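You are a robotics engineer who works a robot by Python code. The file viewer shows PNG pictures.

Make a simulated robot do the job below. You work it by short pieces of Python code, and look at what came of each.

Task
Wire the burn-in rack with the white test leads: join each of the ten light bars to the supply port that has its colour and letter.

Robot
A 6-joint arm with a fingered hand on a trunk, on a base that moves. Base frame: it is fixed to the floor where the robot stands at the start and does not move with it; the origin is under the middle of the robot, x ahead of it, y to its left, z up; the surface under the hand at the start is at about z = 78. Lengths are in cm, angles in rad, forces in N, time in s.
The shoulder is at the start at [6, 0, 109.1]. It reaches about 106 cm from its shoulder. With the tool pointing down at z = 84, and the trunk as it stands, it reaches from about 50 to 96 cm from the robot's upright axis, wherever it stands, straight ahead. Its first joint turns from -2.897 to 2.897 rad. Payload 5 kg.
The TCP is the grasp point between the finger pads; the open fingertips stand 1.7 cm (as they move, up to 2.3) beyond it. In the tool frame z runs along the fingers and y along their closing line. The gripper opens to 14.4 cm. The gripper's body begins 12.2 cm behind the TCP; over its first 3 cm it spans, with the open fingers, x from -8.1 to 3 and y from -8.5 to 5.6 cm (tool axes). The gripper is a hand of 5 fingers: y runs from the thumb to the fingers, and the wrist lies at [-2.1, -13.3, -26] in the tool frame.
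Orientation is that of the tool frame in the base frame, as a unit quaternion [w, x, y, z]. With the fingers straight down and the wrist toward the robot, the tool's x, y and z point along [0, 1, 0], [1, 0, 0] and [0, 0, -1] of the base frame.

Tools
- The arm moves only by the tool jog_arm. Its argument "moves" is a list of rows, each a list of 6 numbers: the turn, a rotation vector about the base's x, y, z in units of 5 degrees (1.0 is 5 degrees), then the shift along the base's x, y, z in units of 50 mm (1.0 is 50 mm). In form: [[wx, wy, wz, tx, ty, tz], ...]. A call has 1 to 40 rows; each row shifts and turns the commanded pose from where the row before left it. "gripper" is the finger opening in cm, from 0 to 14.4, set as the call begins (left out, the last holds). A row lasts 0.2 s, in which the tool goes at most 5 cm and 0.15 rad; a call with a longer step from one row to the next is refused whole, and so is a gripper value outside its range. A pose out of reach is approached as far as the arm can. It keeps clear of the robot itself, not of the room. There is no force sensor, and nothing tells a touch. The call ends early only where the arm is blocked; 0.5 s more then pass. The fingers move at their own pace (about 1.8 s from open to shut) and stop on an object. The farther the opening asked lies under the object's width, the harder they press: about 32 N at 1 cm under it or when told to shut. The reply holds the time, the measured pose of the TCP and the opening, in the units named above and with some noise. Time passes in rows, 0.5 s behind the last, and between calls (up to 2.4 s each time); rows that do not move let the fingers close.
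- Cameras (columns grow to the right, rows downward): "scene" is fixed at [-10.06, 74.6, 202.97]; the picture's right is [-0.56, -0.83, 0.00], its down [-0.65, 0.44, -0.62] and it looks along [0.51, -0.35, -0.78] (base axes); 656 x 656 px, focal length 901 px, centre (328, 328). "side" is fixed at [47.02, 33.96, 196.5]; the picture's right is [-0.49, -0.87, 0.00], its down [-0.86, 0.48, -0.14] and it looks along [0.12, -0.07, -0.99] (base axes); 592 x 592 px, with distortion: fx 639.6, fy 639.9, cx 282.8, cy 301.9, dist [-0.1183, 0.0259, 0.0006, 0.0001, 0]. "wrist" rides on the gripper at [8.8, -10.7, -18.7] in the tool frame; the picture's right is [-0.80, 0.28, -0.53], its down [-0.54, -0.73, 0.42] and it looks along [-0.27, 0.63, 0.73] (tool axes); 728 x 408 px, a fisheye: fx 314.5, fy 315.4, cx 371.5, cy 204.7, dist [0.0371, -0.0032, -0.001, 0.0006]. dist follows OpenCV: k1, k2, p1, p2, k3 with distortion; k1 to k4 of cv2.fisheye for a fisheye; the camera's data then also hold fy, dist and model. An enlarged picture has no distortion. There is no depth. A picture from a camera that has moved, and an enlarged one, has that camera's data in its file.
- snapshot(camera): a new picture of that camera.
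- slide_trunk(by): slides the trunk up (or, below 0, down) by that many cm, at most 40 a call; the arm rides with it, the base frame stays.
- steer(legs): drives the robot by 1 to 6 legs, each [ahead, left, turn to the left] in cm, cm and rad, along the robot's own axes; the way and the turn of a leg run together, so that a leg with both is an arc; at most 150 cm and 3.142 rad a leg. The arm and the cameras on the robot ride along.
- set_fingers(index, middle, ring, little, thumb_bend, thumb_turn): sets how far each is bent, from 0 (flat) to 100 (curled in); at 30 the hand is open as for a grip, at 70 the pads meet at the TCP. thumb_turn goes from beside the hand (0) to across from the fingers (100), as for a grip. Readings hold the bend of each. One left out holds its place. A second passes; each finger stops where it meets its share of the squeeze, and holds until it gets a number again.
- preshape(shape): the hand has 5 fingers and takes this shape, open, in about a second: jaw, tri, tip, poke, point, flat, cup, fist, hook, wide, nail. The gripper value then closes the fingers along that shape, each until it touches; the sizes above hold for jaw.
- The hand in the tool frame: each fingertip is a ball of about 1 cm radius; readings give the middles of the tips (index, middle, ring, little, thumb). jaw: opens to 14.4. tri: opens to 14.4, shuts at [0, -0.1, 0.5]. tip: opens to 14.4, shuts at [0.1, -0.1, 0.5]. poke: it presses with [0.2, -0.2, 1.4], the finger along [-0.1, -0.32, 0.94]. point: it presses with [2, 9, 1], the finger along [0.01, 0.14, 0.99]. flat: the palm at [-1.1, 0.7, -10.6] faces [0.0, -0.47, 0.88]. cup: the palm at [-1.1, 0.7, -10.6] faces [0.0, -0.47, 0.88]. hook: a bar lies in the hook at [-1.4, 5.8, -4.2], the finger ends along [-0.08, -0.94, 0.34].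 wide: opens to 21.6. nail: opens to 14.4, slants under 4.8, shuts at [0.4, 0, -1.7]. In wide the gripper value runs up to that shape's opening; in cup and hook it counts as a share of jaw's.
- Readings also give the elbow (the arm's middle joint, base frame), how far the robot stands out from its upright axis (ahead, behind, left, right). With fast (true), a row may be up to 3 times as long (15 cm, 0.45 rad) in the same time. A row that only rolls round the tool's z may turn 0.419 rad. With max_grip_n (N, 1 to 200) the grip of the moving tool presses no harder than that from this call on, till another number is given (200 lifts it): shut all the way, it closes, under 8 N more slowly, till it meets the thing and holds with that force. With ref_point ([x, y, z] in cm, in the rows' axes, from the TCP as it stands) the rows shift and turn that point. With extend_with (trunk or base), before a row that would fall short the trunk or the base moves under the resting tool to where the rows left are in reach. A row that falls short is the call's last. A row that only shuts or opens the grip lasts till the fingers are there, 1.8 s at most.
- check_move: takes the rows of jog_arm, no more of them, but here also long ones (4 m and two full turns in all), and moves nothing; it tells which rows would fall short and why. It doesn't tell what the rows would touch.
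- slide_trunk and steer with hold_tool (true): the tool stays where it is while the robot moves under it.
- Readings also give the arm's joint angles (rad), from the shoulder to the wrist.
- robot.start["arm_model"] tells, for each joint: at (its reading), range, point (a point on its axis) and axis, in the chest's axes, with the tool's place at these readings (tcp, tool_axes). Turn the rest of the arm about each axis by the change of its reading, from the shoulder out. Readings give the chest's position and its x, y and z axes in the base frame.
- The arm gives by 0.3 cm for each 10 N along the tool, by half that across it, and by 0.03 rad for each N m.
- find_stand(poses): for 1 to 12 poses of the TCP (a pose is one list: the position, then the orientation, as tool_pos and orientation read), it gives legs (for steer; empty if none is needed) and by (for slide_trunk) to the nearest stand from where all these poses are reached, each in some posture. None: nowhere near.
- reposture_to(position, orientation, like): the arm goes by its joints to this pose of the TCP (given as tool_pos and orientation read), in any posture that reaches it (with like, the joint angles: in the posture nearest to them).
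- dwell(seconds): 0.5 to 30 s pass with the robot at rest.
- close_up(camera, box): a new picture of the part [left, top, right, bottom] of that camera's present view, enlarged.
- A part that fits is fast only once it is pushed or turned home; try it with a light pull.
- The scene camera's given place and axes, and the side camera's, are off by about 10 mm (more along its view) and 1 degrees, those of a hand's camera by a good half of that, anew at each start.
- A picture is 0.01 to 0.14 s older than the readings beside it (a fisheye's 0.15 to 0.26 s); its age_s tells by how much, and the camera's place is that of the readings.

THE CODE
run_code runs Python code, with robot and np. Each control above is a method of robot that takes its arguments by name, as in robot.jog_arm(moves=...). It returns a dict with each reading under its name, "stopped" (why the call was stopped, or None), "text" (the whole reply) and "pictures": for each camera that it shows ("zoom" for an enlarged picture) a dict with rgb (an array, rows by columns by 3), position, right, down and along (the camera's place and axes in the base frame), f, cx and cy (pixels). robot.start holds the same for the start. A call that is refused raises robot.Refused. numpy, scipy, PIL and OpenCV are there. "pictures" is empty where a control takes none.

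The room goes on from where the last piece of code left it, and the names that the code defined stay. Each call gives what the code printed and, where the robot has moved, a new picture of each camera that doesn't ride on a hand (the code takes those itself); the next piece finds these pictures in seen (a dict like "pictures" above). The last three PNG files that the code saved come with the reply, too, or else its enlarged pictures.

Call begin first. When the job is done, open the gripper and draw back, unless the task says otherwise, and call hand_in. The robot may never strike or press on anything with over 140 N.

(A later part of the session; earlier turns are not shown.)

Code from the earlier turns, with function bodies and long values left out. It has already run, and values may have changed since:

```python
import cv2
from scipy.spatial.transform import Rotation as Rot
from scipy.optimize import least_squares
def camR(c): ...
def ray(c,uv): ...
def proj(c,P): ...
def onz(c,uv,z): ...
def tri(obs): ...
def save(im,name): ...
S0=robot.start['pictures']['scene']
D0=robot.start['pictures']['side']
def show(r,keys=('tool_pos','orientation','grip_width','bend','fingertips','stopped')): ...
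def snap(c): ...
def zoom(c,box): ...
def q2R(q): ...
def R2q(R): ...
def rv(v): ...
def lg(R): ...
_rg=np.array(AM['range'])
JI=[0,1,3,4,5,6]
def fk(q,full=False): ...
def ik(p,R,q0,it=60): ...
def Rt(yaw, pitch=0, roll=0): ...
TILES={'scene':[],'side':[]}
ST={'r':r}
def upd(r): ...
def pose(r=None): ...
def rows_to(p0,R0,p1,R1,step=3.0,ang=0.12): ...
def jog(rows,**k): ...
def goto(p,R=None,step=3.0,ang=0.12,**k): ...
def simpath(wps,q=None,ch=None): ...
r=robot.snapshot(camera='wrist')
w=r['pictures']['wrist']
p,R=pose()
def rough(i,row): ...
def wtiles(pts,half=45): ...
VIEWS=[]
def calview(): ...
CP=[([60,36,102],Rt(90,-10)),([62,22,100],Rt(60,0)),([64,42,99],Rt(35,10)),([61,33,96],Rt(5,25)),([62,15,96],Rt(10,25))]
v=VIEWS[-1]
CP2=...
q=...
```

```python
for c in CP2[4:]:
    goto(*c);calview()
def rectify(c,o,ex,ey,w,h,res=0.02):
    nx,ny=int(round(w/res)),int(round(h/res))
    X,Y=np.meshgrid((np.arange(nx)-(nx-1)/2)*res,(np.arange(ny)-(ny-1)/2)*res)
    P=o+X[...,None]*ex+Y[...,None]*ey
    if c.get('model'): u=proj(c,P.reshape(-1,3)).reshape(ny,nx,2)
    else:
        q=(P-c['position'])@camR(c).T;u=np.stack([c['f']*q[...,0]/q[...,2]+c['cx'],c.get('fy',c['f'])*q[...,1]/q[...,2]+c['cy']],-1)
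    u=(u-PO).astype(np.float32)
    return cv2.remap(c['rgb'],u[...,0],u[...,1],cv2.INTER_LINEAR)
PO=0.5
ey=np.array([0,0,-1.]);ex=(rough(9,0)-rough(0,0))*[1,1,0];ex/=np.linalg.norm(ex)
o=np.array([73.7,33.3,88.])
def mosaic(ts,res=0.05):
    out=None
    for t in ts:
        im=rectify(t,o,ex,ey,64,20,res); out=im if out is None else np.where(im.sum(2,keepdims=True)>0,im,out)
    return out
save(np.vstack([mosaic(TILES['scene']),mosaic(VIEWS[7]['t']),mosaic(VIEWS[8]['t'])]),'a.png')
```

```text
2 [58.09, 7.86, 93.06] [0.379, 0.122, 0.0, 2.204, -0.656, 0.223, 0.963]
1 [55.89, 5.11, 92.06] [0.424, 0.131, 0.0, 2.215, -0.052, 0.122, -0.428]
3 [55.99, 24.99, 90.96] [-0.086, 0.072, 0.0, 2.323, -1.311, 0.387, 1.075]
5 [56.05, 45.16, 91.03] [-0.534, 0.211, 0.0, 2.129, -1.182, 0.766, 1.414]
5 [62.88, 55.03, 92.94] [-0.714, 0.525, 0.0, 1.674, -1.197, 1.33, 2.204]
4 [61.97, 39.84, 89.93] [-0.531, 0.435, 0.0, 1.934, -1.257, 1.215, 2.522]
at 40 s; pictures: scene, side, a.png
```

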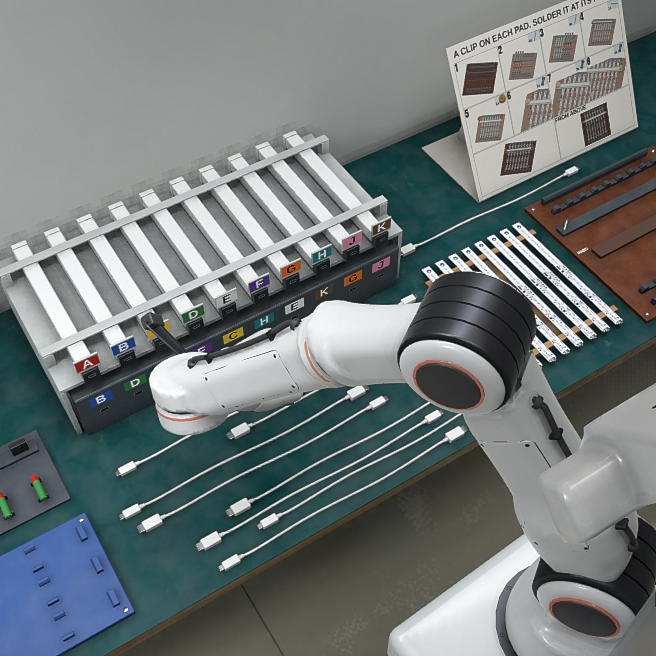

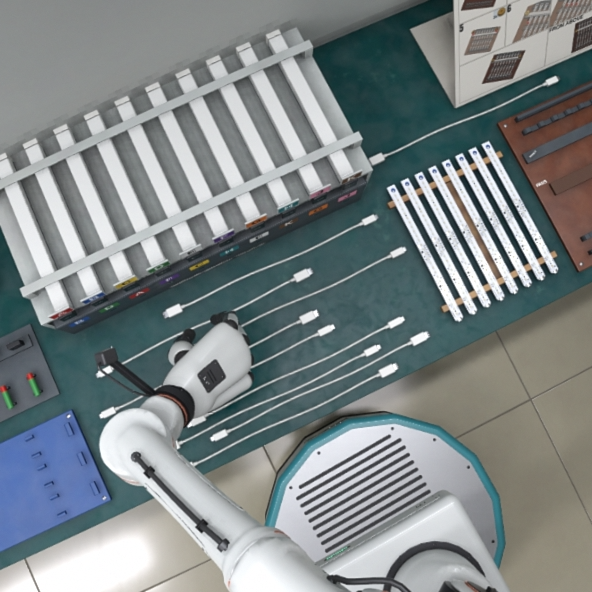

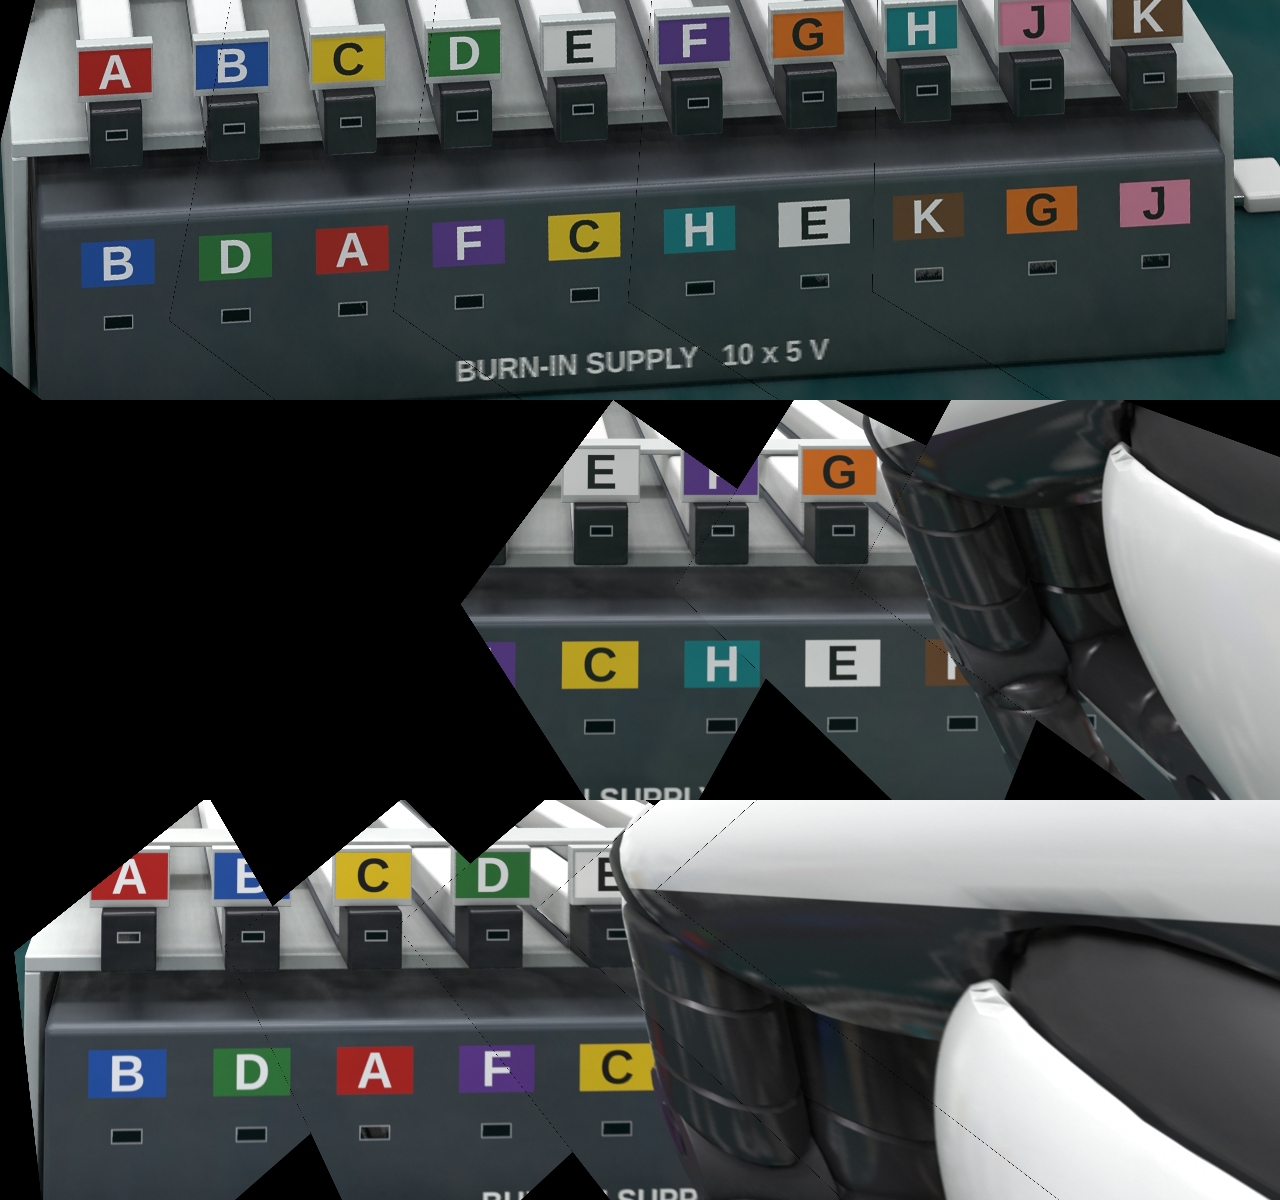

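```python
from scipy.ndimage import gaussian_filter
def frame_t(W,H,res,t=0.07,m=0.16):
    nx,ny=int((W+2*m)/res)|1,int((H+2*m)/res)|1
    s=4;X,Y=np.meshgrid((np.arange(nx*s)-(nx*s-1)/2)*res/s,(np.arange(ny*s)-(ny*s-1)/2)*res/s)
    T=np.full(X.shape,0.35);T[(abs(X)<W/2)&(abs(Y)<H/2)]=1;T[(abs(X)<W/2-t)&(abs(Y)<H/2-t)]=0.1
    return gaussian_filter(cv2.resize(T.astype(np.float32),(nx,ny),interpolation=cv2.INTER_AREA),0.02/res)
FS=[(1.46,0.70),(1.10,0.52)]
def subpix(M):
    j,i=np.unravel_index(M.argmax(),M.shape)
    if not(0<j<M.shape[0]-1 and 0<i<M.shape[1]-1): return i,j,0
    f=lambda a,b,c:0.5*(a-c)/(a-2*b+c-1e-9)
    return i+f(*M[j,i-1:i+2]),j+f(*M[j-1:j+2,i]),M[j,i]
def findport(c,P,row,ex,sr=1.8,res=0.02):
    W,H=FS[row];im=rectify(c,P,ex,ey,W+2*sr+0.4,H+2*sr+0.4,res)
    g=im.astype(np.float32).mean(2);T=frame_t(W,H,res)
    M=cv2.matchTemplate(g,T,cv2.TM_CCOEFF_NORMED);M[~np.isfinite(M)]=0
    bad=cv2.matchTemplate((g==0).astype(np.float32),np.ones_like(T),cv2.TM_CCORR)>3;M[bad]=0
    i,j,s=subpix(M)
    dx=(i-(M.shape[1]-1)/2)*res;dy=(j-(M.shape[0]-1)/2)*res
    return P+dx*ex+dy*ey,s
def inview(c,P,m=10):
    q=camR(c)@(P-c['position'])
    if q[2]<=0: return False
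    u=proj(c,P);h,w=c['rgb'].shape[:2];return m<u[0]<w-m and m<u[1]<h-m
def r2(i,row): return o+ex*(i-4.3)*6.0+np.array([0,0,(81.6 if row==0 else 91.3)-88])
OBS=[]
for vi,v in enumerate(VIEWS):
    for t in v['t']:
        for i in range(10):
            for row in (0,1):
                P=r2(i,row)
                if inview(t,P,-50):
                    Q,s=findport(t,P,row,ex,sr=2.2,res=0.025)
                    if s>0.6: OBS.append((vi,i,row,camR(t)@(Q-t['position']),s,Q-P))
for k in ('scene','side'):
    for t in TILES[k]:
        for i in range(10):
            for row in (0,1):
                P=rough(i,row)-[0,0,1]
                if inview(t,P,-50):
                    Q,s=findport(t,P,row,ex,sr=2.2,res=0.025)
                    if s>0.55: OBS.append((k,i,row,camR(t)@(Q-t['position']),s,Q-P))
from collections import Counter
print(Counter([o_[0] for o_ in OBS]))
for o_ in OBS[::4]: print(o_[:3],round(o_[4],2),o_[5])
t=VIEWS[7]['t'][1]
save(np.vstack([rectify(t,r2(5,k),ex,ey,4,2,0.005) for k in (1,0)]),'a.png')
```

```text
Counter({'scene': 29, 9: 27, 'side': 27, 3: 18, 10: 17, 0: 16, 8: 12, 1: 11, 4: 8, 5: 8, 7: 6, 2: 4, 6: 4})
(0, 0, 0) 0.7 [ 0.045  0.588 -1.366]
(0, 1, 1) 0.64 [ 0.01   0.127 -0.932]
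(0, 3, 1) 0.88 [-0.013 -0.169 -0.699]
(0, 5, 0) 0.85 [-0.023 -0.294 -0.581]
(1, 3, 0) 0.6 [ 0.096  1.239 -1.931]
(1, 6, 0) 0.75 [ 0.02   0.261 -1.061]
(1, 8, 0) 0.8 [ 0.016  0.202 -0.509]
(2, 5, 0) 0.71 [-0.097 -1.258 -2.002]
(3, 3, 0) 0.62 [ 0.033  0.426 -2.11 ]
(3, 5, 0) 0.74 [-0.014 -0.185 -1.324]
(3, 6, 1) 0.85 [-0.029 -0.371 -0.874]
(3, 9, 0) 0.73 [0.03  0.386 0.169]
(3, 9, 0) 0.72 [0.029 0.382 0.168]
(4, 7, 1) 0.8 [ 0.045  0.587 -0.963]
(4, 9, 0) 0.8 [ 0.054  0.702 -0.148]
(5, 7, 1) 0.87 [ 0.074  0.953 -0.223]
(5, 9, 1) 0.94 [ 0.063  0.819 -0.003]
(6, 9, 1) 0.79 [0.067 0.874 0.349]
(7, 6, 0) 0.89 [0.006 0.072 0.174]
(8, 0, 1) 0.76 [-0.019 -0.247 -0.177]
(8, 2, 1) 0.93 [-0.047 -0.609 -0.094]
(8, 4, 0) 0.9 [-0.05  -0.643 -0.034]
(9, 1, 1) 0.78 [-0.123 -1.598 -1.79 ]
(9, 4, 0) 0.76 [-0.15  -1.939 -1.334]
(9, 5, 0) 0.75 [-0.14  -1.817 -1.009]
(9, 8, 0) 0.68 [-0.057 -0.733 -0.091]
(9, 6, 0) 0.72 [-0.118 -1.532 -0.661]
(9, 9, 1) 0.63 [-0.029 -0.381 -0.118]
(9, 8, 0) 0.64 [-0.06  -0.78  -0.135]
(10, 3, 0) 0.66 [-0.036 -0.471 -1.816]
(10, 5, 1) 0.87 [-0.09  -1.166 -0.86 ]
(10, 6, 1) 0.85 [-0.093 -1.209 -0.643]
(10, 6, 1) 0.85 [-0.093 -1.199 -0.628]
('scene', 0, 1) 0.88 [0.014 0.185 0.742]
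('scene', 1, 1) 0.89 [0.007 0.085 0.777]
('scene', 3, 1) 0.87 [-0.002 -0.031  0.844]
('scene', 4, 1) 0.86 [-0.004 -0.046  0.873]
('scene', 5, 1) 0.87 [-0.003 -0.036  0.902]
('scene', 7, 1) 0.84 [0.005 0.067 0.955]
('scene', 8, 0) 0.8 [0.006 0.074 0.286]
('side', 0, 0) 0.76 [ 0.024  0.309 -0.488]
('side', 2, 1) 0.71 [-0.006 -0.079  0.273]
('side', 3, 0) 0.8 [-0.019 -0.241 -0.305]
('side', 4, 1) 0.75 [-0.027 -0.356  0.345]
('side', 5, 1) 0.75 [-0.033 -0.433  0.388]
('side', 7, 1) 0.68 [-0.037 -0.474  0.457]
('side', 8, 1) 0.65 [-0.034 -0.446  0.473]
at 40 s; pictures: a.png
```

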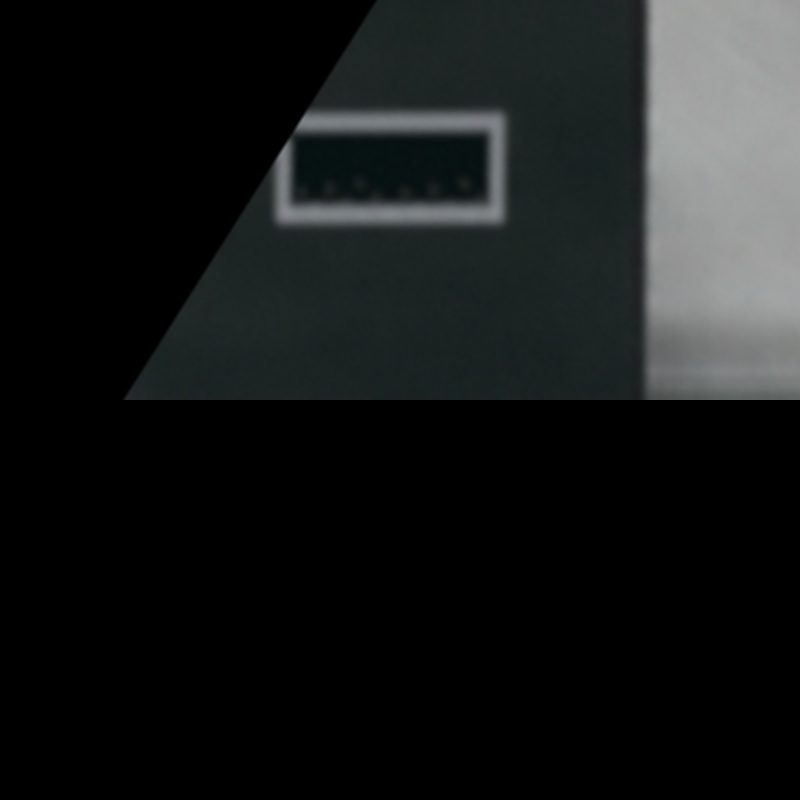

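```python
ms=[];Rs=[]
for v in VIEWS:
    p,R=pose(v['r']);ms.append(R.T@(v['w']['position']-p));Rs.append(R.T@camR(v['w']).T)
print(np.mean(ms,0),np.std(ms,0)); MP=np.mean(ms,0);MR=Rot.from_matrix(np.array(Rs)).mean().as_matrix();print(MR.T,[np.round(np.linalg.norm(lg(a@MR.T)),4) for a in Rs])
print([t['position'] for t in VIEWS[0]['t']],VIEWS[0]['w']['position'])
def cpose(c): return np.array(c['position'],float),Rot.from_matrix(camR(c).T).as_matrix()
def corr(pR,x): p,R=pR; return p+R@x[:3],R@rv(x[3:])
def rackpts(x):
    # x: origin(3) yaw pitch_len  dx_up dy_up dz_up
    e=np.array([np.sin(x[3]),-np.cos(x[3]),0]);n=np.array([np.cos(x[3]),np.sin(x[3]),0])
    P=np.zeros((10,2,3))
    for i in range(10):
        P[i,0]=x[:3]+e*(i-4.5)*x[4];P[i,1]=P[i,0]+n*x[5]+e*x[6]+[0,0,x[7]]
    return P
def BA(OBS,free=False,sp=0.03,sa=0.001):
    nv=len(VIEWS);base=[cpose(v['w']) for v in VIEWS];fx={'scene':cpose(S0),'side':cpose(D0)}
    def unpack(x):
        P=rackpts(x[:8])
        if free: P=P+x[26+6*nv:].reshape(10,2,3)
        C={k:corr(corr(base[k],x[26+6*k:32+6*k]),x[8:14]) for k in range(nv)}
        C['scene']=corr(fx['scene'],x[14:20]);C['side']=corr(fx['side'],x[20:26]);return P,C
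    def res(x,raw=False):
        P,C=unpack(x);out=[]
        for k,i,row,d,s,_ in OBS:
            p,R=C[k];q=R.T@(P[i,row]-p);L=np.linalg.norm(q);e=q-d/np.linalg.norm(d)*L;out.append(e)
        out=np.array(out)
        if raw: return out
        pr=[x[8:11]/0.7,x[11:14]/0.012,x[14:17]/1.5,x[17:20]/0.02,x[20:23]/1.5,x[23:26]/0.02,(x[26:26+6*nv].reshape(-1,6)/np.r_[[sp]*3,[sa]*3]).ravel(),x[26+6*nv:]/0.3]
        return np.r_[out.ravel()/0.01,np.concatenate(pr)]
    x0=np.r_[73.7,32,81.8,-0.06,6,0,0,9.5,np.zeros(18+6*nv+(60 if free else 0))]
    s=least_squares(res,x0,loss='soft_l1',f_scale=2,x_scale='jac',max_nfev=60)
    return s.x,unpack(s.x),res(s.x,True)
x,(PP,CC),E=BA(OBS)
print(x[:8],x[8:14],x[14:20],x[20:26]);print(x[26:].reshape(-1,6)*[1,1,1,1000,1000,1000])
en=np.linalg.norm(E,axis=1);print(np.percentile(en,[50,75,90,100]))
```

```text
[  8.8   -10.699 -18.795] [0.073 0.081 0.069]
[[-0.796  0.284 -0.534]
 [-0.543 -0.726  0.423]
 [-0.268  0.626  0.732]] [np.float64(0.0024), np.float64(0.003), np.float64(0.0014), np.float64(0.0025), np.float64(0.0017), np.float64(0.002), np.float64(0.0008), np.float64(0.0019), np.float64(0.0023), np.float64(0.0043), np.float64(0.0018)]
[array([ 49.32,  47.81, 119.12]), array([ 49.32,  47.81, 119.12]), array([ 49.32,  47.81, 119.12]), array([ 49.32,  47.81, 119.12]), array([ 49.32,  47.81, 119.12])] [ 49.32  47.81 119.12]
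[72.562 32.625 82.957 -0.058  5.814  0.022  0.01   9.19 ] [-0.408 -0.135  0.134  0.     0.013 -0.001] [ 0.561  0.284  0.795 -0.005  0.003  0.018] [ 0.312  0.042  0.404 -0.006  0.004 -0.005]
[[ 0.002  0.017 -0.075  0.509 -1.709  0.217]
 [-0.005  0.036  0.067 -1.33   0.098  0.179]
 [ 0.018 -0.003  0.007 -0.149  0.855 -0.281]
 [ 0.004  0.008  0.064  0.946 -0.181  0.71 ]
 [ 0.012 -0.015 -0.043 -1.088  0.144 -0.286]
 [ 0.007  0.001 -0.05  -0.198 -0.975 -0.652]
 [ 0.018 -0.023 -0.015  0.223  1.082 -0.227]
 [ 0.    -0.052  0.014  1.668  0.779  0.054]
 [-0.01   0.009  0.029 -0.839 -0.163  1.771]
 [-0.013  0.027 -0.055  0.326 -0.219 -0.592]
 [-0.041 -0.011  0.055  0.012  0.111 -0.486]]
[0.006 0.01  0.015 0.1  ]
at 40 s; pictures: none, as the robot has not moved
```

```python
def setcam(c,pR):
    c=dict(c);p,R=pR;c['position']=p;c['right'],c['down'],c['along']=R.T;return c
RK=x[:8].copy();nrm=np.array([np.cos(RK[3]),np.sin(RK[3]),0]);ex=np.array([np.sin(RK[3]),-np.cos(RK[3]),0])
FS=[(1.44,0.68),(1.11,0.54)]
OBS=[]
for k,ts in list(enumerate([v['t'] for v in VIEWS]))+list(TILES.items()):
    for t in ts:
        t=setcam(t,CC[k])
        for i in range(10):
            for row in (0,1):
                P=PP[i,row]
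                if inview(t,P,10):
                    Q,s=findport(t,P,row,ex,sr=0.25,res=0.01)
                    if s>0.6: OBS.append((k,i,row,camR(t)@(Q-t['position']),s,Q-P))
print(len(OBS))
xf,(PF,_),E=BA(OBS,free=True,sp=0.04);print(((PF-rackpts(xf[:8]))*10).reshape(10,6))
x,(PP,CC),E=BA(OBS,sp=0.04);print(x[:8],x[8:14],x[14:20],x[20:26]);print(np.percentile(np.linalg.norm(E,axis=1),[50,75,90,100]))
RK=x[:8].copy();nrm=np.array([np.cos(RK[3]),np.sin(RK[3]),0]);ex=np.array([np.sin(RK[3]),-np.cos(RK[3]),0]);HE=x[8:14].copy()
def cal(c,name):
    return setcam(c,corr(cpose(c),HE) if name=='wrist' else CC[name])
def csnap(n): return cal(snap(n),n)
def czoom(n,box): return cal(zoom(n,box),n)
FIX={'scene':cal(S0,'scene'),'side':cal(D0,'side')}
def look(n,P,half=None,w=None):
    c=FIX[n] if n!='wrist' else (w or csnap('wrist'))
    half=half or {'scene':55,'side':49,'wrist':60}[n]
    H,W=c['rgb'].shape[:2];u=proj(c,P);u=np.clip(u,half,[W-half,H-half])
    return czoom(n,[u[0]-half,u[1]-half,u[0]+half,u[1]+half])
for a,b in [((206,400),(173,311)),((408,300),(369,219)),((126,467),(104,372)),((344,354),(303,275)),((131,511),(108,413)),((231,562),(186,468)),((484,400),(420,339))]:
    print(a,tri([(FIX['scene'],a),(FIX['side'],b)]))
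goto([60,10,100],Rt(20,15))
P=np.array([58,62,78.6]);a=look('scene',P);b=look('side',P)
X=np.array([0,-1.,0]);Y=np.array([-1.,0,0])
save(np.hstack([rectify(c,P,X,Y,12,10,0.02) for c in (a,b)]),'a.png')
t=setcam(VIEWS[7]['t'][1],CC[7])
save(np.vstack([rectify(setcam(VIEWS[8]['t'][1],CC[8]),PP[2,k],ex,ey,3,1.2,0.004) for k in (1,0)]),'b.png')
```

```text
197
[[ 0.036 -0.011  0.006  0.034  0.022  0.007]
 [ 0.008 -0.018  0.023  0.023  0.004  0.024]
 [-0.106 -0.     0.055 -0.001  0.015  0.047]
 [-0.021 -0.001  0.056 -0.055  0.029  0.109]
 [ 0.004 -0.004  0.041  0.015 -0.005  0.01 ]
 [-0.005 -0.012 -0.003  0.003 -0.011 -0.011]
 [ 0.057 -0.031 -0.057  0.01  -0.01  -0.049]
 [-0.007 -0.02  -0.067  0.012  0.017 -0.043]
 [ 0.032  0.005 -0.056 -0.005 -0.002 -0.085]
 [ 0.002  0.093  0.002 -0.037 -0.06  -0.01 ]]
[72.583 32.589 82.874 -0.058  5.817  0.011 -0.002  9.228] [-0.363 -0.149  0.164 -0.     0.012 -0.001] [ 0.452  0.135  0.808 -0.006  0.004  0.017] [ 0.262  0.106  0.421 -0.005  0.005 -0.005]
[0.003 0.006 0.009 0.078]
(206, 400) (array([69.064, 43.875, 78.73 ]), [0.1, 0.1])
(408, 300) (array([66.888,  3.182, 78.055]), [0.02, 0.02])
(126, 467) (array([65.235, 60.343, 79.095]), [0.01, 0.01])
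(344, 354) (array([63.503, 19.655, 78.466]), [0.14, 0.14])
(131, 511) (array([58.283, 63.184, 78.747]), [0.02, 0.02])
(231, 562) (array([42.707, 55.189, 78.646]), [0.09, 0.09])
(484, 400) (array([42.522,  6.529, 78.584]), [0.14, 0.14])
at 43 s; pictures: scene, side, a.png, b.png
```

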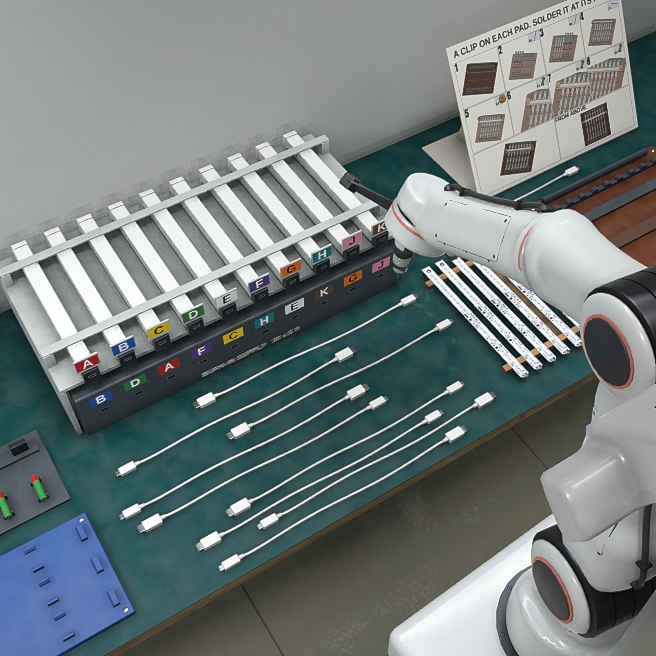

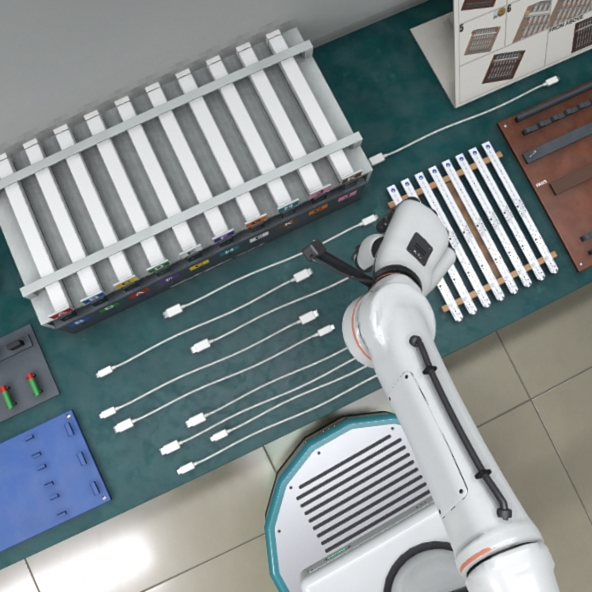

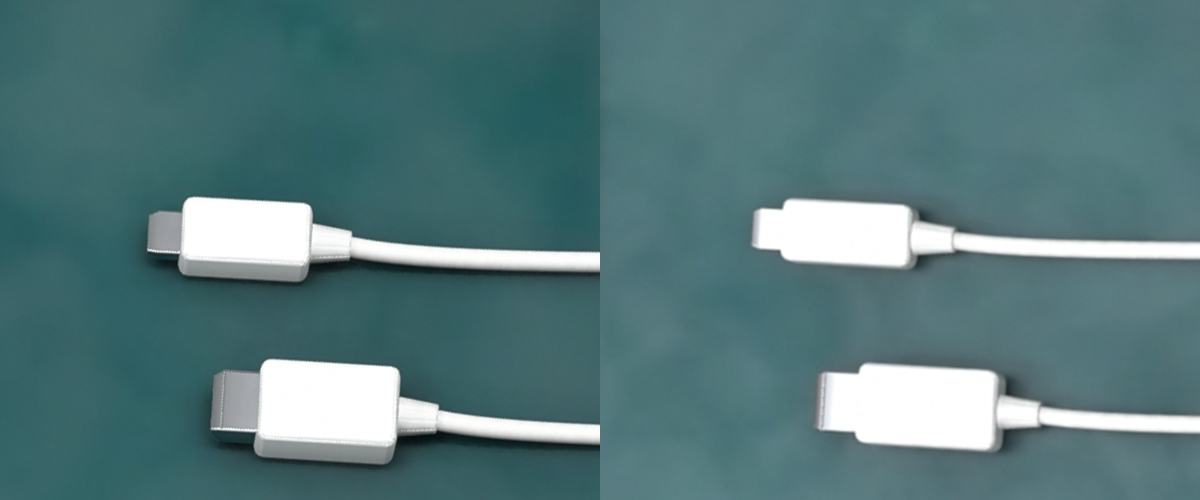

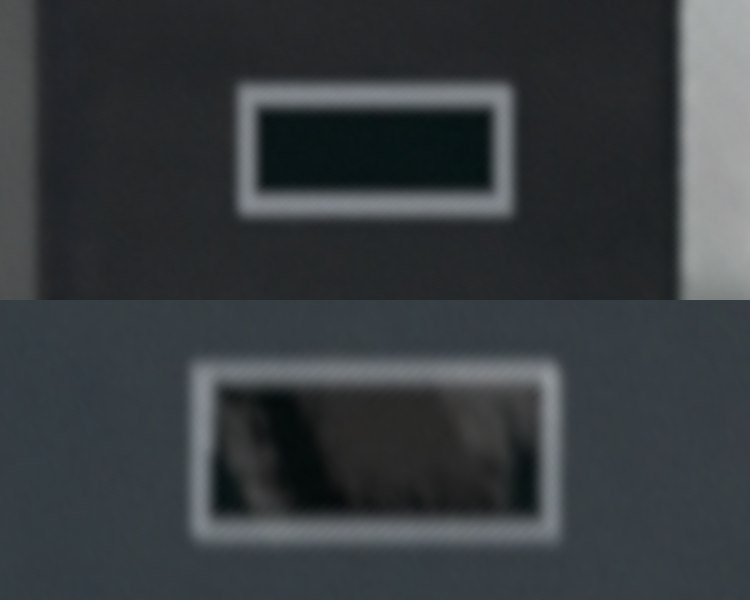

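```python
def grid(im,w,h,res,x0=0,y0=0,st=2,col=(255,255,0)):
    im=im.copy();ny,nx=im.shape[:2]
    for v in np.arange(np.ceil((x0-w/2)/st)*st,x0+w/2,st):
        i=int((v-x0)/res+(nx-1)/2);im[::4,i]=col;cv2.putText(im,'%g'%v,(i+2,12),0,0.4,col,1)
    for v in np.arange(np.ceil((y0-h/2)/st)*st,y0+h/2,st):
        j=int((v-y0)/res+(ny-1)/2);im[j,::4]=col;cv2.putText(im,'%g'%v,(2,j-2),0,0.4,col,1)
    return im
Rg=Rt(150,-45)
for c in [([48,22,112],Rt(90,-20)),([48,22,112],Rt(120,-40))]:
    print(simpath([(np.array(c[0],float),c[1])]))
goto([55,18,108],Rt(60,-10),gripper=2.4)
goto([52,20,110],Rt(90,-25))
print(simpath([(np.array([52,20,110.]),Rt(125,-45))]))
p,R=pose();C0=p+R@[0,-2,-9]
a=look('scene',C0,half=110)
print(R.T@(a['position']-p))
save(grid(rectify(a,C0,R[:,1],R[:,2],26,26,0.035),26,26,0.035,-2,-9),'a.png');show(ST['r'])
```

```text
(array([-0.047, -0.461,  0.   ,  2.26 , -0.691,  0.854, -0.043]), np.float64(0.0), np.float64(0.3))
(array([-0.037, -0.635,  0.   ,  2.464, -0.543,  0.514, -0.568]), np.float64(0.0), np.float64(0.1))
(array([ 0.056, -0.515,  0.   ,  2.477, -0.396,  0.257, -0.72 ]), np.float64(0.02), np.float64(0.09))
[   9.588  -62.183 -106.452]
{'tool_pos': [52.0, 19.94, 109.92], 'orientation': [0.154, 0.689, 0.691, -0.156], 'grip_width': 2.16, 'bend': [63.0, 93.0, 95.0, 96.0, 64.0, 100.0], 'fingertips': [[-0.03, 2.21, 0.65], [-1.11, -0.53, -6.76], [-3.45, -1.05, -7.92], [-5.21, -1.15, -8.75], [-0.03, -2.32, 0.43]], 'stopped': None}
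at 46 s; pictures: scene, side, a.png
```

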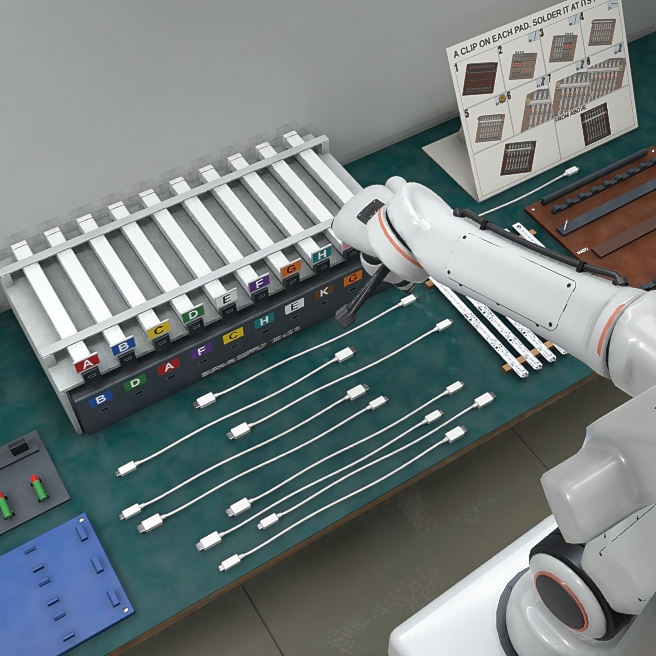

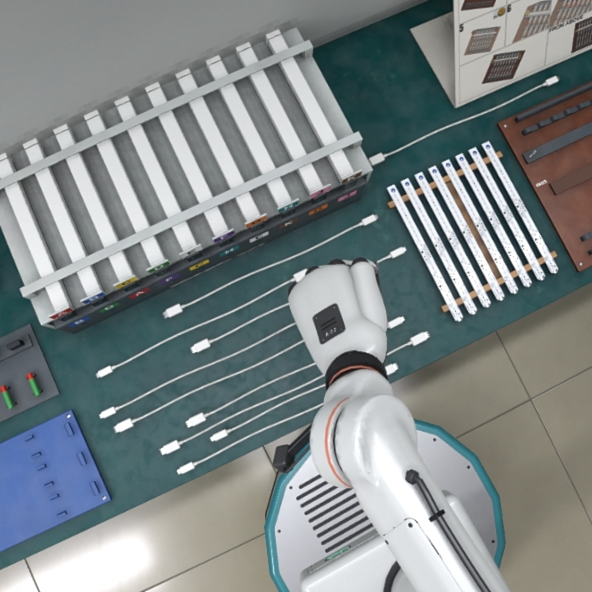

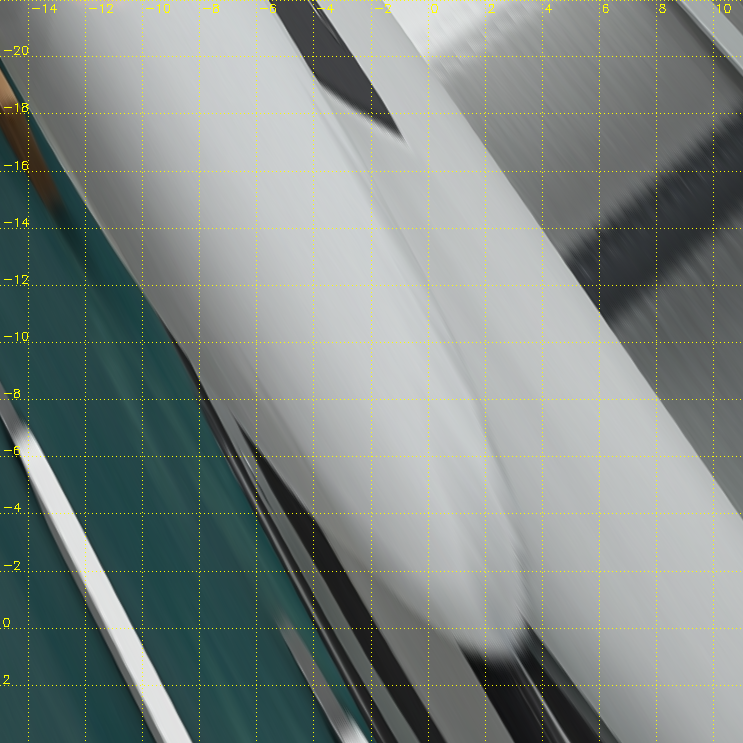

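```python
wp=[(np.array([56,25,104.]),Rt(100,0)),(np.array([58,28,102.]),Rt(125,40))]
print(simpath(wp))
wp=[(np.array([56,25,104.]),Rt(125,-5)),(np.array([58,28,102.]),Rt(125,40))]
qq,e,m=simpath(wp);print(qq,e,m)
if e<0.5:
    for w_ in wp: goto(*w_)
    p,R=pose();C0=p+R@[0,-2,-9]
    a=look('scene',C0,half=110);b=look('side',C0,half=110)
    print(R.T@(a['position']-p),R.T@(b['position']-p))
    save(np.hstack([grid(rectify(c,C0,R[:,1],R[:,2],26,26,0.04),26,26,0.04,-2,-9) for c in (a,b)]),'a.png');show(ST['r']);print(ST['r']['joint angles'])
```

```text
(array([ 0.408,  0.465,  0.   ,  1.667,  0.452,  1.607, -1.64 ]), np.float64(0.02), np.float64(0.36))
[ 0.408  0.465  0.     1.667  0.452  1.607 -1.64 ] 0.0 0.35
[123.46  -28.442 -27.883] [ 69.01   -5.173 -65.07 ]
{'tool_pos': [58.12, 27.9, 101.93], 'orientation': [-0.301, 0.432, 0.835, 0.16], 'grip_width': 2.16, 'bend': [63.0, 93.0, 95.0, 96.0, 64.0, 100.0], 'fingertips': [[-0.03, 2.21, 0.65], [-1.11, -0.53, -6.76], [-3.45, -1.05, -7.92], [-5.21, -1.15, -8.75], [-0.05, -2.27, 0.54]], 'stopped': None}
[0.412, 0.464, 0.0, 1.667, 0.452, 1.614, -1.649]
at 50 s; pictures: scene, side, a.png
```

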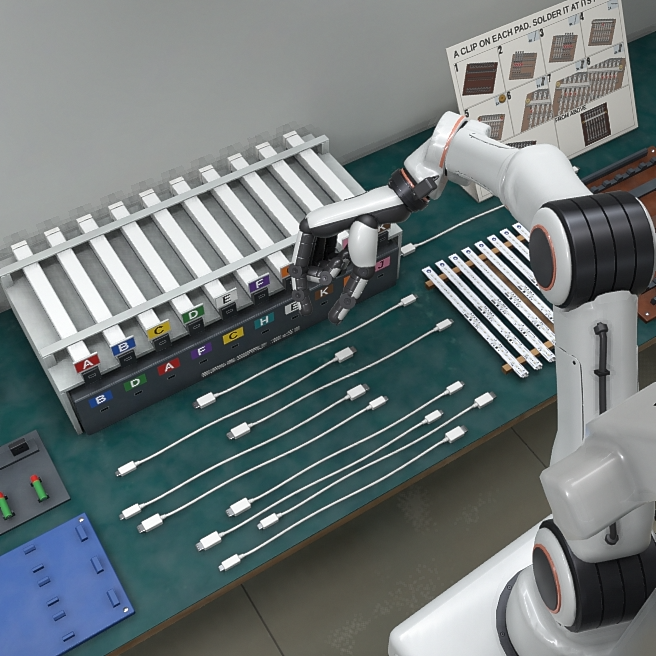

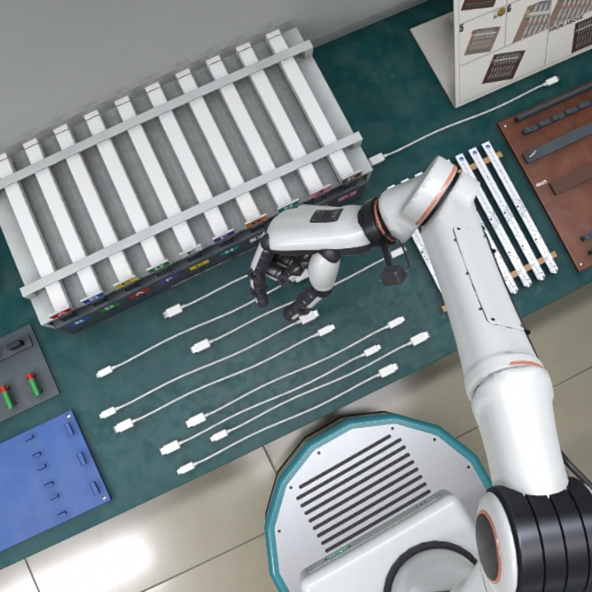

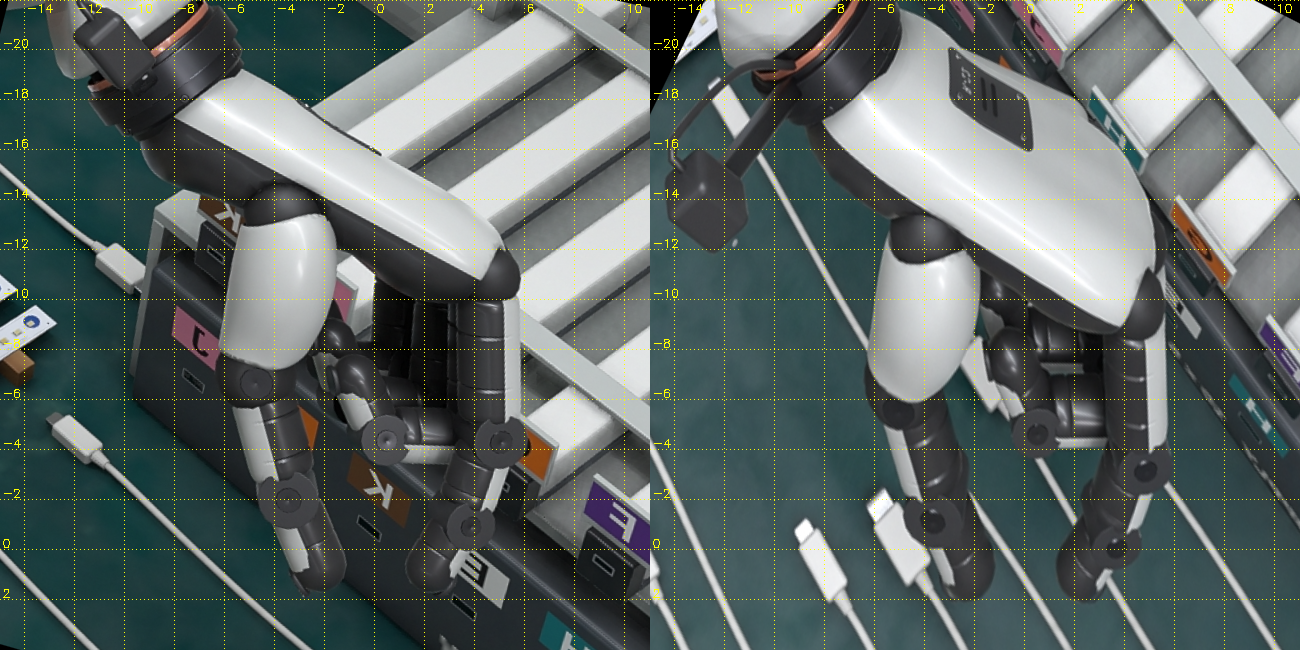

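```python
def caps(a,b,ra,rb,n):
    return [np.r_[np.array(a)*(1-s)+np.array(b)*s,ra*(1-s)+rb*s] for s in np.linspace(0,1,n)]
def fingers(yi=2.2,yt=-2.2):
    di=yi-2.2;dt=yt+2.2
    S=caps((0,yi,0.55),(0.2,3.6+di*.75,-1.2),1.0,1.15,5)+caps((0.2,3.6+di*.75,-1.2),(0.4,4.8+di*.45,-4.5),1.15,1.2,6)+caps((0.4,4.8+di*.45,-4.5),(0.7,4.5,-11),1.2,1.5,7)
    S+=caps((0,yt,0.45),(0,-3.6+dt*.8,-2.2),1.08,1.35,6)+caps((0,-3.6+dt*.8,-2.2),(0.3,-4.8+dt*.4,-7),1.35,1.5,7)+caps((0.6,-4,-9.3),(0.8,-3.8,-13),2.3,2.4,4)
    return S
def handS(yi=2.2,yt=-2.2):
    S=fingers(yi,yt)
    for x,z in((-1.6,-4.7),(-3.9,-5.4),(-6.2,-6.6)):
        S+=caps((x,4.2,z),(x+.3,0.3,z-.1),1.2,1.2,4)+caps((x,4.2,z),(x,4.3,-11),1.2,1.4,4)+caps((x+.3,0.3,z),(x+.5,-1,z-2.2),1.2,1.1,2)
    for x in(0.5,-2.6,-5.8): S+=caps((x,3.5,-12),(x*.75-.5,-4,-16),2.3,2.8,4)
    S+=[np.array(s) for s in[(-2.1,-6.5,-17.5,3.3),(-2.1,-8.5,-19.5,3.8),(-2.1,-11,-23,5),(-2.1,-13.3,-26,6),(9.2,-11.4,-19.6,2.3),(6,-11,-20.5,1.5),(3,-10.5,-21,1.5)]]
    return np.array(S,float)
print('crossbar',tri([(FIX['scene'],(385,197)),(FIX['side'],(358,133))]),'far',tri([(FIX['scene'],(326,136)),(FIX['side'],(310,42))]))
print('label top',tri([(FIX['scene'],(230+527/3.28,175+137/3.28)),(FIX['side'],(280+344/4.229,110+256/4.229))]))
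O=RK[:3]*[1,1,0]
def rk(P): P=np.array(P)-O; return np.stack([P@nrm,P@ex,P[...,2]],-1)
def boxd(Q,lo,hi): return np.linalg.norm(np.maximum(np.maximum(lo-Q,Q-hi),0),axis=-1)
def clear(p,R,S=None,table=False):
    S=handS() if S is None else S;W=p+S[:,:3]@R.T;Q=rk(W)
    d=boxd(Q,np.array([0,-32,70]),np.array([35,32,97.]))-S[:,3]
    if table: d=np.minimum(d,W[:,2]-S[:,3]-77.8)
    return round(float(d.min()),2),int(d.argmin())
P0=np.array([56.5,62,84.]);print(clear(P0,Rt(90,25)),simpath([(P0+[0,-15,10],Rt(90,25)),(P0,Rt(90,25))]))
```

```text
crossbar (array([78.123,  0.908, 93.322]), [0.24, 0.24]) far (array([96.903, -0.067, 93.598]), [0.05, 0.05])
label top (array([71.439,  4.78 , 96.197]), [0.06, 0.06])
(11.36, 73) (array([-0.522,  0.428,  0.   ,  2.171,  2.862,  0.254, -2.571]), np.float64(7.59), np.float64(0.0))
at 50 s; pictures: none, as the robot has not moved
```

```python
def iks(p,R,ch=None):
    r=ST['r'];Rc=np.array(r['chest axes']).T;ch=np.array(r['chest position'] if ch is None else ch)
    pl=Rc.T@(np.array(p)-ch);Rl=Rc.T@R;out=[]
    w=pl+Rl@[-2.1,-13.3,-26];a=-np.arctan2(w[1],w[0]-6)
    for q5 in(-2.2,-0.7,0.7,2.2):
        for q6 in(-1.3,1.3):
            for q7 in(-1.8,1.8):
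                q,e=ik(pl,Rl,[a,0.5,0,1.7,q5,q6,q7],40)
                if e<0.1 and abs(q[0]-a)<1 and not any(np.abs(q-o_).max()<0.1 for o_ in out): out.append(q)
    return out
YAW=np.degrees(RK[3])
for ch in([0,27.7,109.1],[0,27.7,118],[0,10,109.1],[0,45,109.1]):
    print(ch)
    for nm,p,R in[('L',[60,45,79],Rt(87,25)),('Lnear',[45,55,79],Rt(87,25)),('R',[56,22,79],Rt(-93,25)),('Rn',[43,7,79],Rt(-93,25)),('low9',PP[9,0]-2*nrm,Rt(YAW,25)),('low0',PP[0,0]-2*nrm,Rt(YAW,25))]:
        print(' ',nm,[np.round(q[[3,4,5,6]],2).tolist() for q in iks(p,R,ch)])
```

```text
[0, 27.7, 109.1]
  L [[2.23, -0.49, -0.46, 1.1], [2.23, 2.41, 0.46, -2.27]]
  Lnear [[2.55, 0.28, -0.62, 0.78]]
  R [[1.34, -2.77, -1.91, 1.01], [1.34, -0.86, 1.91, 2.92]]
  Rn []
  low9 [[1.88, -1.53, 0.73, 2.59], [1.88, 1.99, -0.73, -0.18]]
  low0 [[1.02, -1.24, 1.62, 2.28]]
[0, 27.7, 118]
  L [[2.15, -0.28, -0.64, 0.96], [2.15, 2.54, 0.64, -2.51]]
  Lnear [[2.45, 0.32, -0.89, 0.89]]
  R [[1.26, -2.84, -1.78, 0.97]]
  Rn []
  low9 [[1.83, 1.77, -0.71, 0.07], [1.83, -1.73, 0.71, 2.85]]
  low0 [[0.95, -1.22, 1.53, 2.38], [0.95, 2.82, -1.53, 0.14]]
[0, 10, 109.1]
  L [[2.05, 0.24, -0.32, 0.63]]
  Lnear [[2.2, 0.97, -0.49, 0.33]]
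  R [[1.13, -2.49, -2.1, 1.3], [1.12, -0.79, 2.1, 3.0]]
  Rn []
  low9 [[1.86, -1.39, 0.97, 2.61], [1.86, 2.26, -0.97, -0.02]]
  low0 []
[0, 45, 109.1]
  L [[2.18, -1.08, -0.61, 1.41], [2.18, 1.75, 0.61, -2.04]]
  Lnear []
  R [[1.32, -0.99, 1.83, 2.77]]
  Rn [[1.65, -1.05, 1.51, 2.8]]
  low9 [[1.69, -1.51, 0.53, 2.4], [1.7, 1.9, -0.52, -0.47]]
  low0 [[1.52, -1.26, 1.26, 2.47], [1.52, 2.58, -1.25, 0.02]]
at 50 s; pictures: none, as the robot has not moved
```

```python
def repost(p,R,q):
    r=upd(robot.reposture_to(position=[float(a) for a in p],orientation=R2q(R),like=[float(a) for a in q]))
    if r['stopped']: print('STOPPED',r['stopped'])
    return r
goto([55,32,116],Rt(110,25))
ph=np.array([56,40,114.]);Rh=Rt(87,25)
sol=iks(ph,Rh);print(sol)
P0=np.array([56.5,61,84.])
for q in sol: print(simpath([(np.array([56.5,55,95]),Rh),(P0,Rh)],q))
print(iks(P0,Rh))
```

```text
[array([-0.006, -0.237,  0.   ,  2.094,  0.333,  0.749, -0.309])]
(array([-0.517,  0.416,  0.   ,  2.196,  2.862,  0.271, -2.674]), np.float64(11.64), np.float64(0.0))
[array([-0.527,  0.416,  0.   ,  2.19 ,  0.274, -0.266,  0.573])]
at 51 s; pictures: scene, side
```

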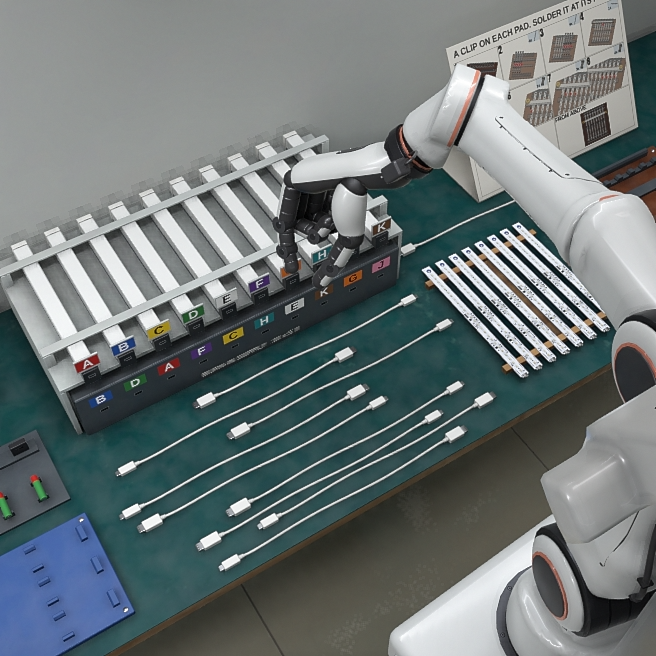

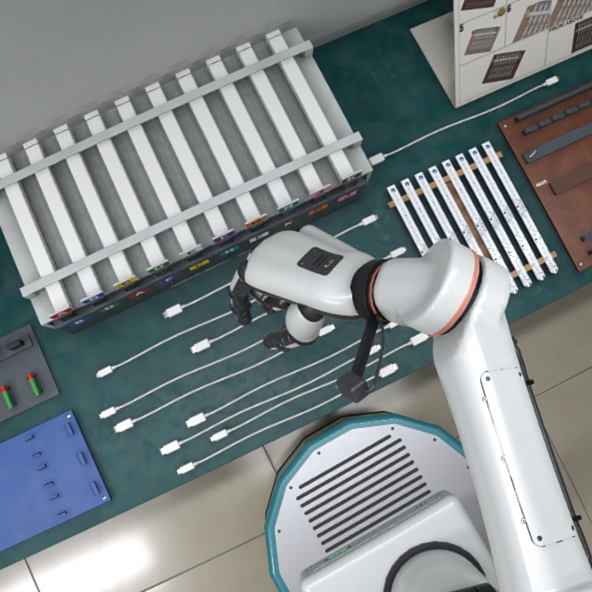

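```python
for ch in([0,27.7,95],[0,27.7,85],[-8,27.7,90],[-8,45,90],[-8,45,100]):
    print(ch)
    for nm,p,R in[('L',[60,45,79],Rt(87,25)),('Lfar',[56,62,79],Rt(87,25)),('Lnear',[45,55,79],Rt(87,25)),('R',[56,22,79],Rt(-93,25)),('Rn',[43,7,79],Rt(-93,25)),('low9',PP[9,0]-2*nrm,Rt(YAW,25)),('low0',PP[0,0]-2*nrm,Rt(YAW,25))]:
        print(' ',nm,[np.round(q[[1,3,4,5,6]],2).tolist() for q in iks(p,R,ch)])
```

```text
[0, 27.7, 95]
  L [[0.17, 2.23, -1.54, -0.26, 2.09], [0.17, 2.23, 1.47, 0.26, -1.18]]
  Lfar [[0.21, 2.17, -1.6, 0.07, 2.28], [0.21, 2.17, 1.55, -0.07, -0.79]]
  Lnear [[-0.11, 2.56, 0.77, -0.1, 0.0]]
  R [[0.74, 1.35, -2.6, -2.22, 1.14], [0.74, 1.35, -1.04, 2.22, 2.69]]
  Rn [[0.43, 1.86, -1.0, 1.84, 2.76]]
  low9 [[0.36, 1.85, -1.24, 0.86, 2.13], [0.36, 1.85, 2.35, -0.86, -0.56]]
  low0 [[0.9, 0.97, -1.31, 1.83, 2.03]]
[0, 27.7, 85]
  L [[-0.01, 2.15, -2.33, -0.4, 2.98], [-0.01, 2.14, 0.61, 0.41, -0.37]]
  Lfar [[0.04, 2.09, -0.33, 0.3, 0.9]]
  Lnear [[-0.33, 2.45, -0.3, 0.31, 0.86]]
  R [[0.64, 1.26, -2.36, -2.57, 1.33], [0.64, 1.26, -1.3, 2.57, 2.39]]
  Rn [[0.29, 1.78, -2.83, -2.13, 0.85], [0.29, 1.78, -1.15, 2.13, 2.52]]
  low9 [[0.24, 1.74, -1.12, 1.02, 1.84], [0.24, 1.74, 2.57, -1.02, -0.76]]
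  low0 [[0.85, 0.81, -1.43, 2.06, 1.78]]
[-8, 27.7, 90]
  L [[0.27, 1.95, -2.16, -0.36, 2.76], [0.27, 1.95, 0.8, 0.36, -0.56]]
  Lfar [[0.29, 1.91, -0.08, 0.2, 0.64]]
  Lnear [[-0.03, 2.32, 0.16, 0.12, 0.42]]
  R []
  Rn [[0.55, 1.53, -2.81, -2.13, 0.87], [0.55, 1.53, -1.14, 2.13, 2.54]]
  low9 [[0.5, 1.5, -1.13, 1.02, 1.87], [0.5, 1.5, 2.56, -1.02, -0.73]]
  low0 []
[-8, 45, 90]
  L [[0.3, 1.9, -1.96, -0.64, 2.47], [0.3, 1.9, 0.85, 0.64, -1.0]]
  Lfar [[0.17, 2.08, -2.08, -0.33, 2.67], [0.17, 2.08, 0.89, 0.33, -0.63]]
  Lnear [[-0.12, 2.41, -1.88, -0.45, 2.4], [-0.12, 2.41, 1.03, 0.45, -0.97]]
  R [[1.0, 0.77, -2.48, -2.65, 1.11], [1.0, 0.77, -1.56, 2.65, 2.03]]
  Rn [[0.68, 1.31, -1.26, 2.07, 2.32]]
  low9 [[0.63, 1.3, -0.97, 0.86, 1.6], [0.63, 1.3, 2.62, -0.86, -1.09]]
  low0 [[0.77, 1.07, -1.27, 1.62, 1.91], [0.77, 1.07, 2.84, -1.62, -0.26]]
[-8, 45, 100]
  L [[0.47, 1.95, -1.62, -0.55, 2.03], [0.47, 1.95, 1.24, 0.55, -1.39]]
  Lfar [[0.36, 2.12, -1.21, -0.29, 1.75], [0.36, 2.12, 1.79, 0.29, -1.54]]
  Lnear [[0.13, 2.47, -1.1, -0.44, 1.56], [0.13, 2.47, 1.82, 0.44, -1.81]]
  R [[1.09, 0.85, -2.7, -2.33, 0.94], [1.09, 0.85, -1.28, 2.33, 2.36]]
  Rn [[0.81, 1.36, -1.14, 1.85, 2.53]]
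  low9 [[0.74, 1.38, -1.1, 0.71, 1.87], [0.74, 1.38, 2.41, -0.71, -0.91]]
  low0 [[0.86, 1.16, -1.24, 1.46, 2.12], [0.86, 1.16, 2.74, -1.46, -0.19]]
at 51 s; pictures: none, as the robot has not moved
```

```python
goto([54,32,124],Rt(100,25))
r=upd(robot.slide_trunk(by=-20));print(r['tool_pos'],r['chest position'],r['joint angles'],r['stands out'])
wp=[(np.array([56.5,55,95]),Rh),(P0,Rh)]
qq,e,m=simpath(wp);print(qq,e,m)
if e<0.5:
    for w_ in wp: goto(*w_)
    print(ST['r']['joint angles'],ST['r']['chest position'])
    w=csnap('wrist');Pa=np.array([58.3,63.2,78.4]);Pb=np.array([55,61.4,78.4])
    WA=look('wrist',Pa,w=w);WB=look('wrist',Pb,w=w)
    save(w['rgb'],'a.png');save(np.hstack([WA['rgb'],WB['rgb']]),'b.png')
```

```text
[53.98, 31.83, 104.0] [-0.02, 27.81, 89.33] [0.29, -0.18, 0.0, 1.803, 0.314, 1.335, -0.873] [61.3, 31.9, 31.9, 31.9]
[-0.522  0.032  0.     2.083 -0.244  0.311  0.786] 0.01 0.48
[-0.518, 0.03, 0.0, 2.084, -0.222, 0.312, 0.761] [0.09, 27.74, 89.25]
at 59 s; pictures: scene, side, a.png, b.png
```

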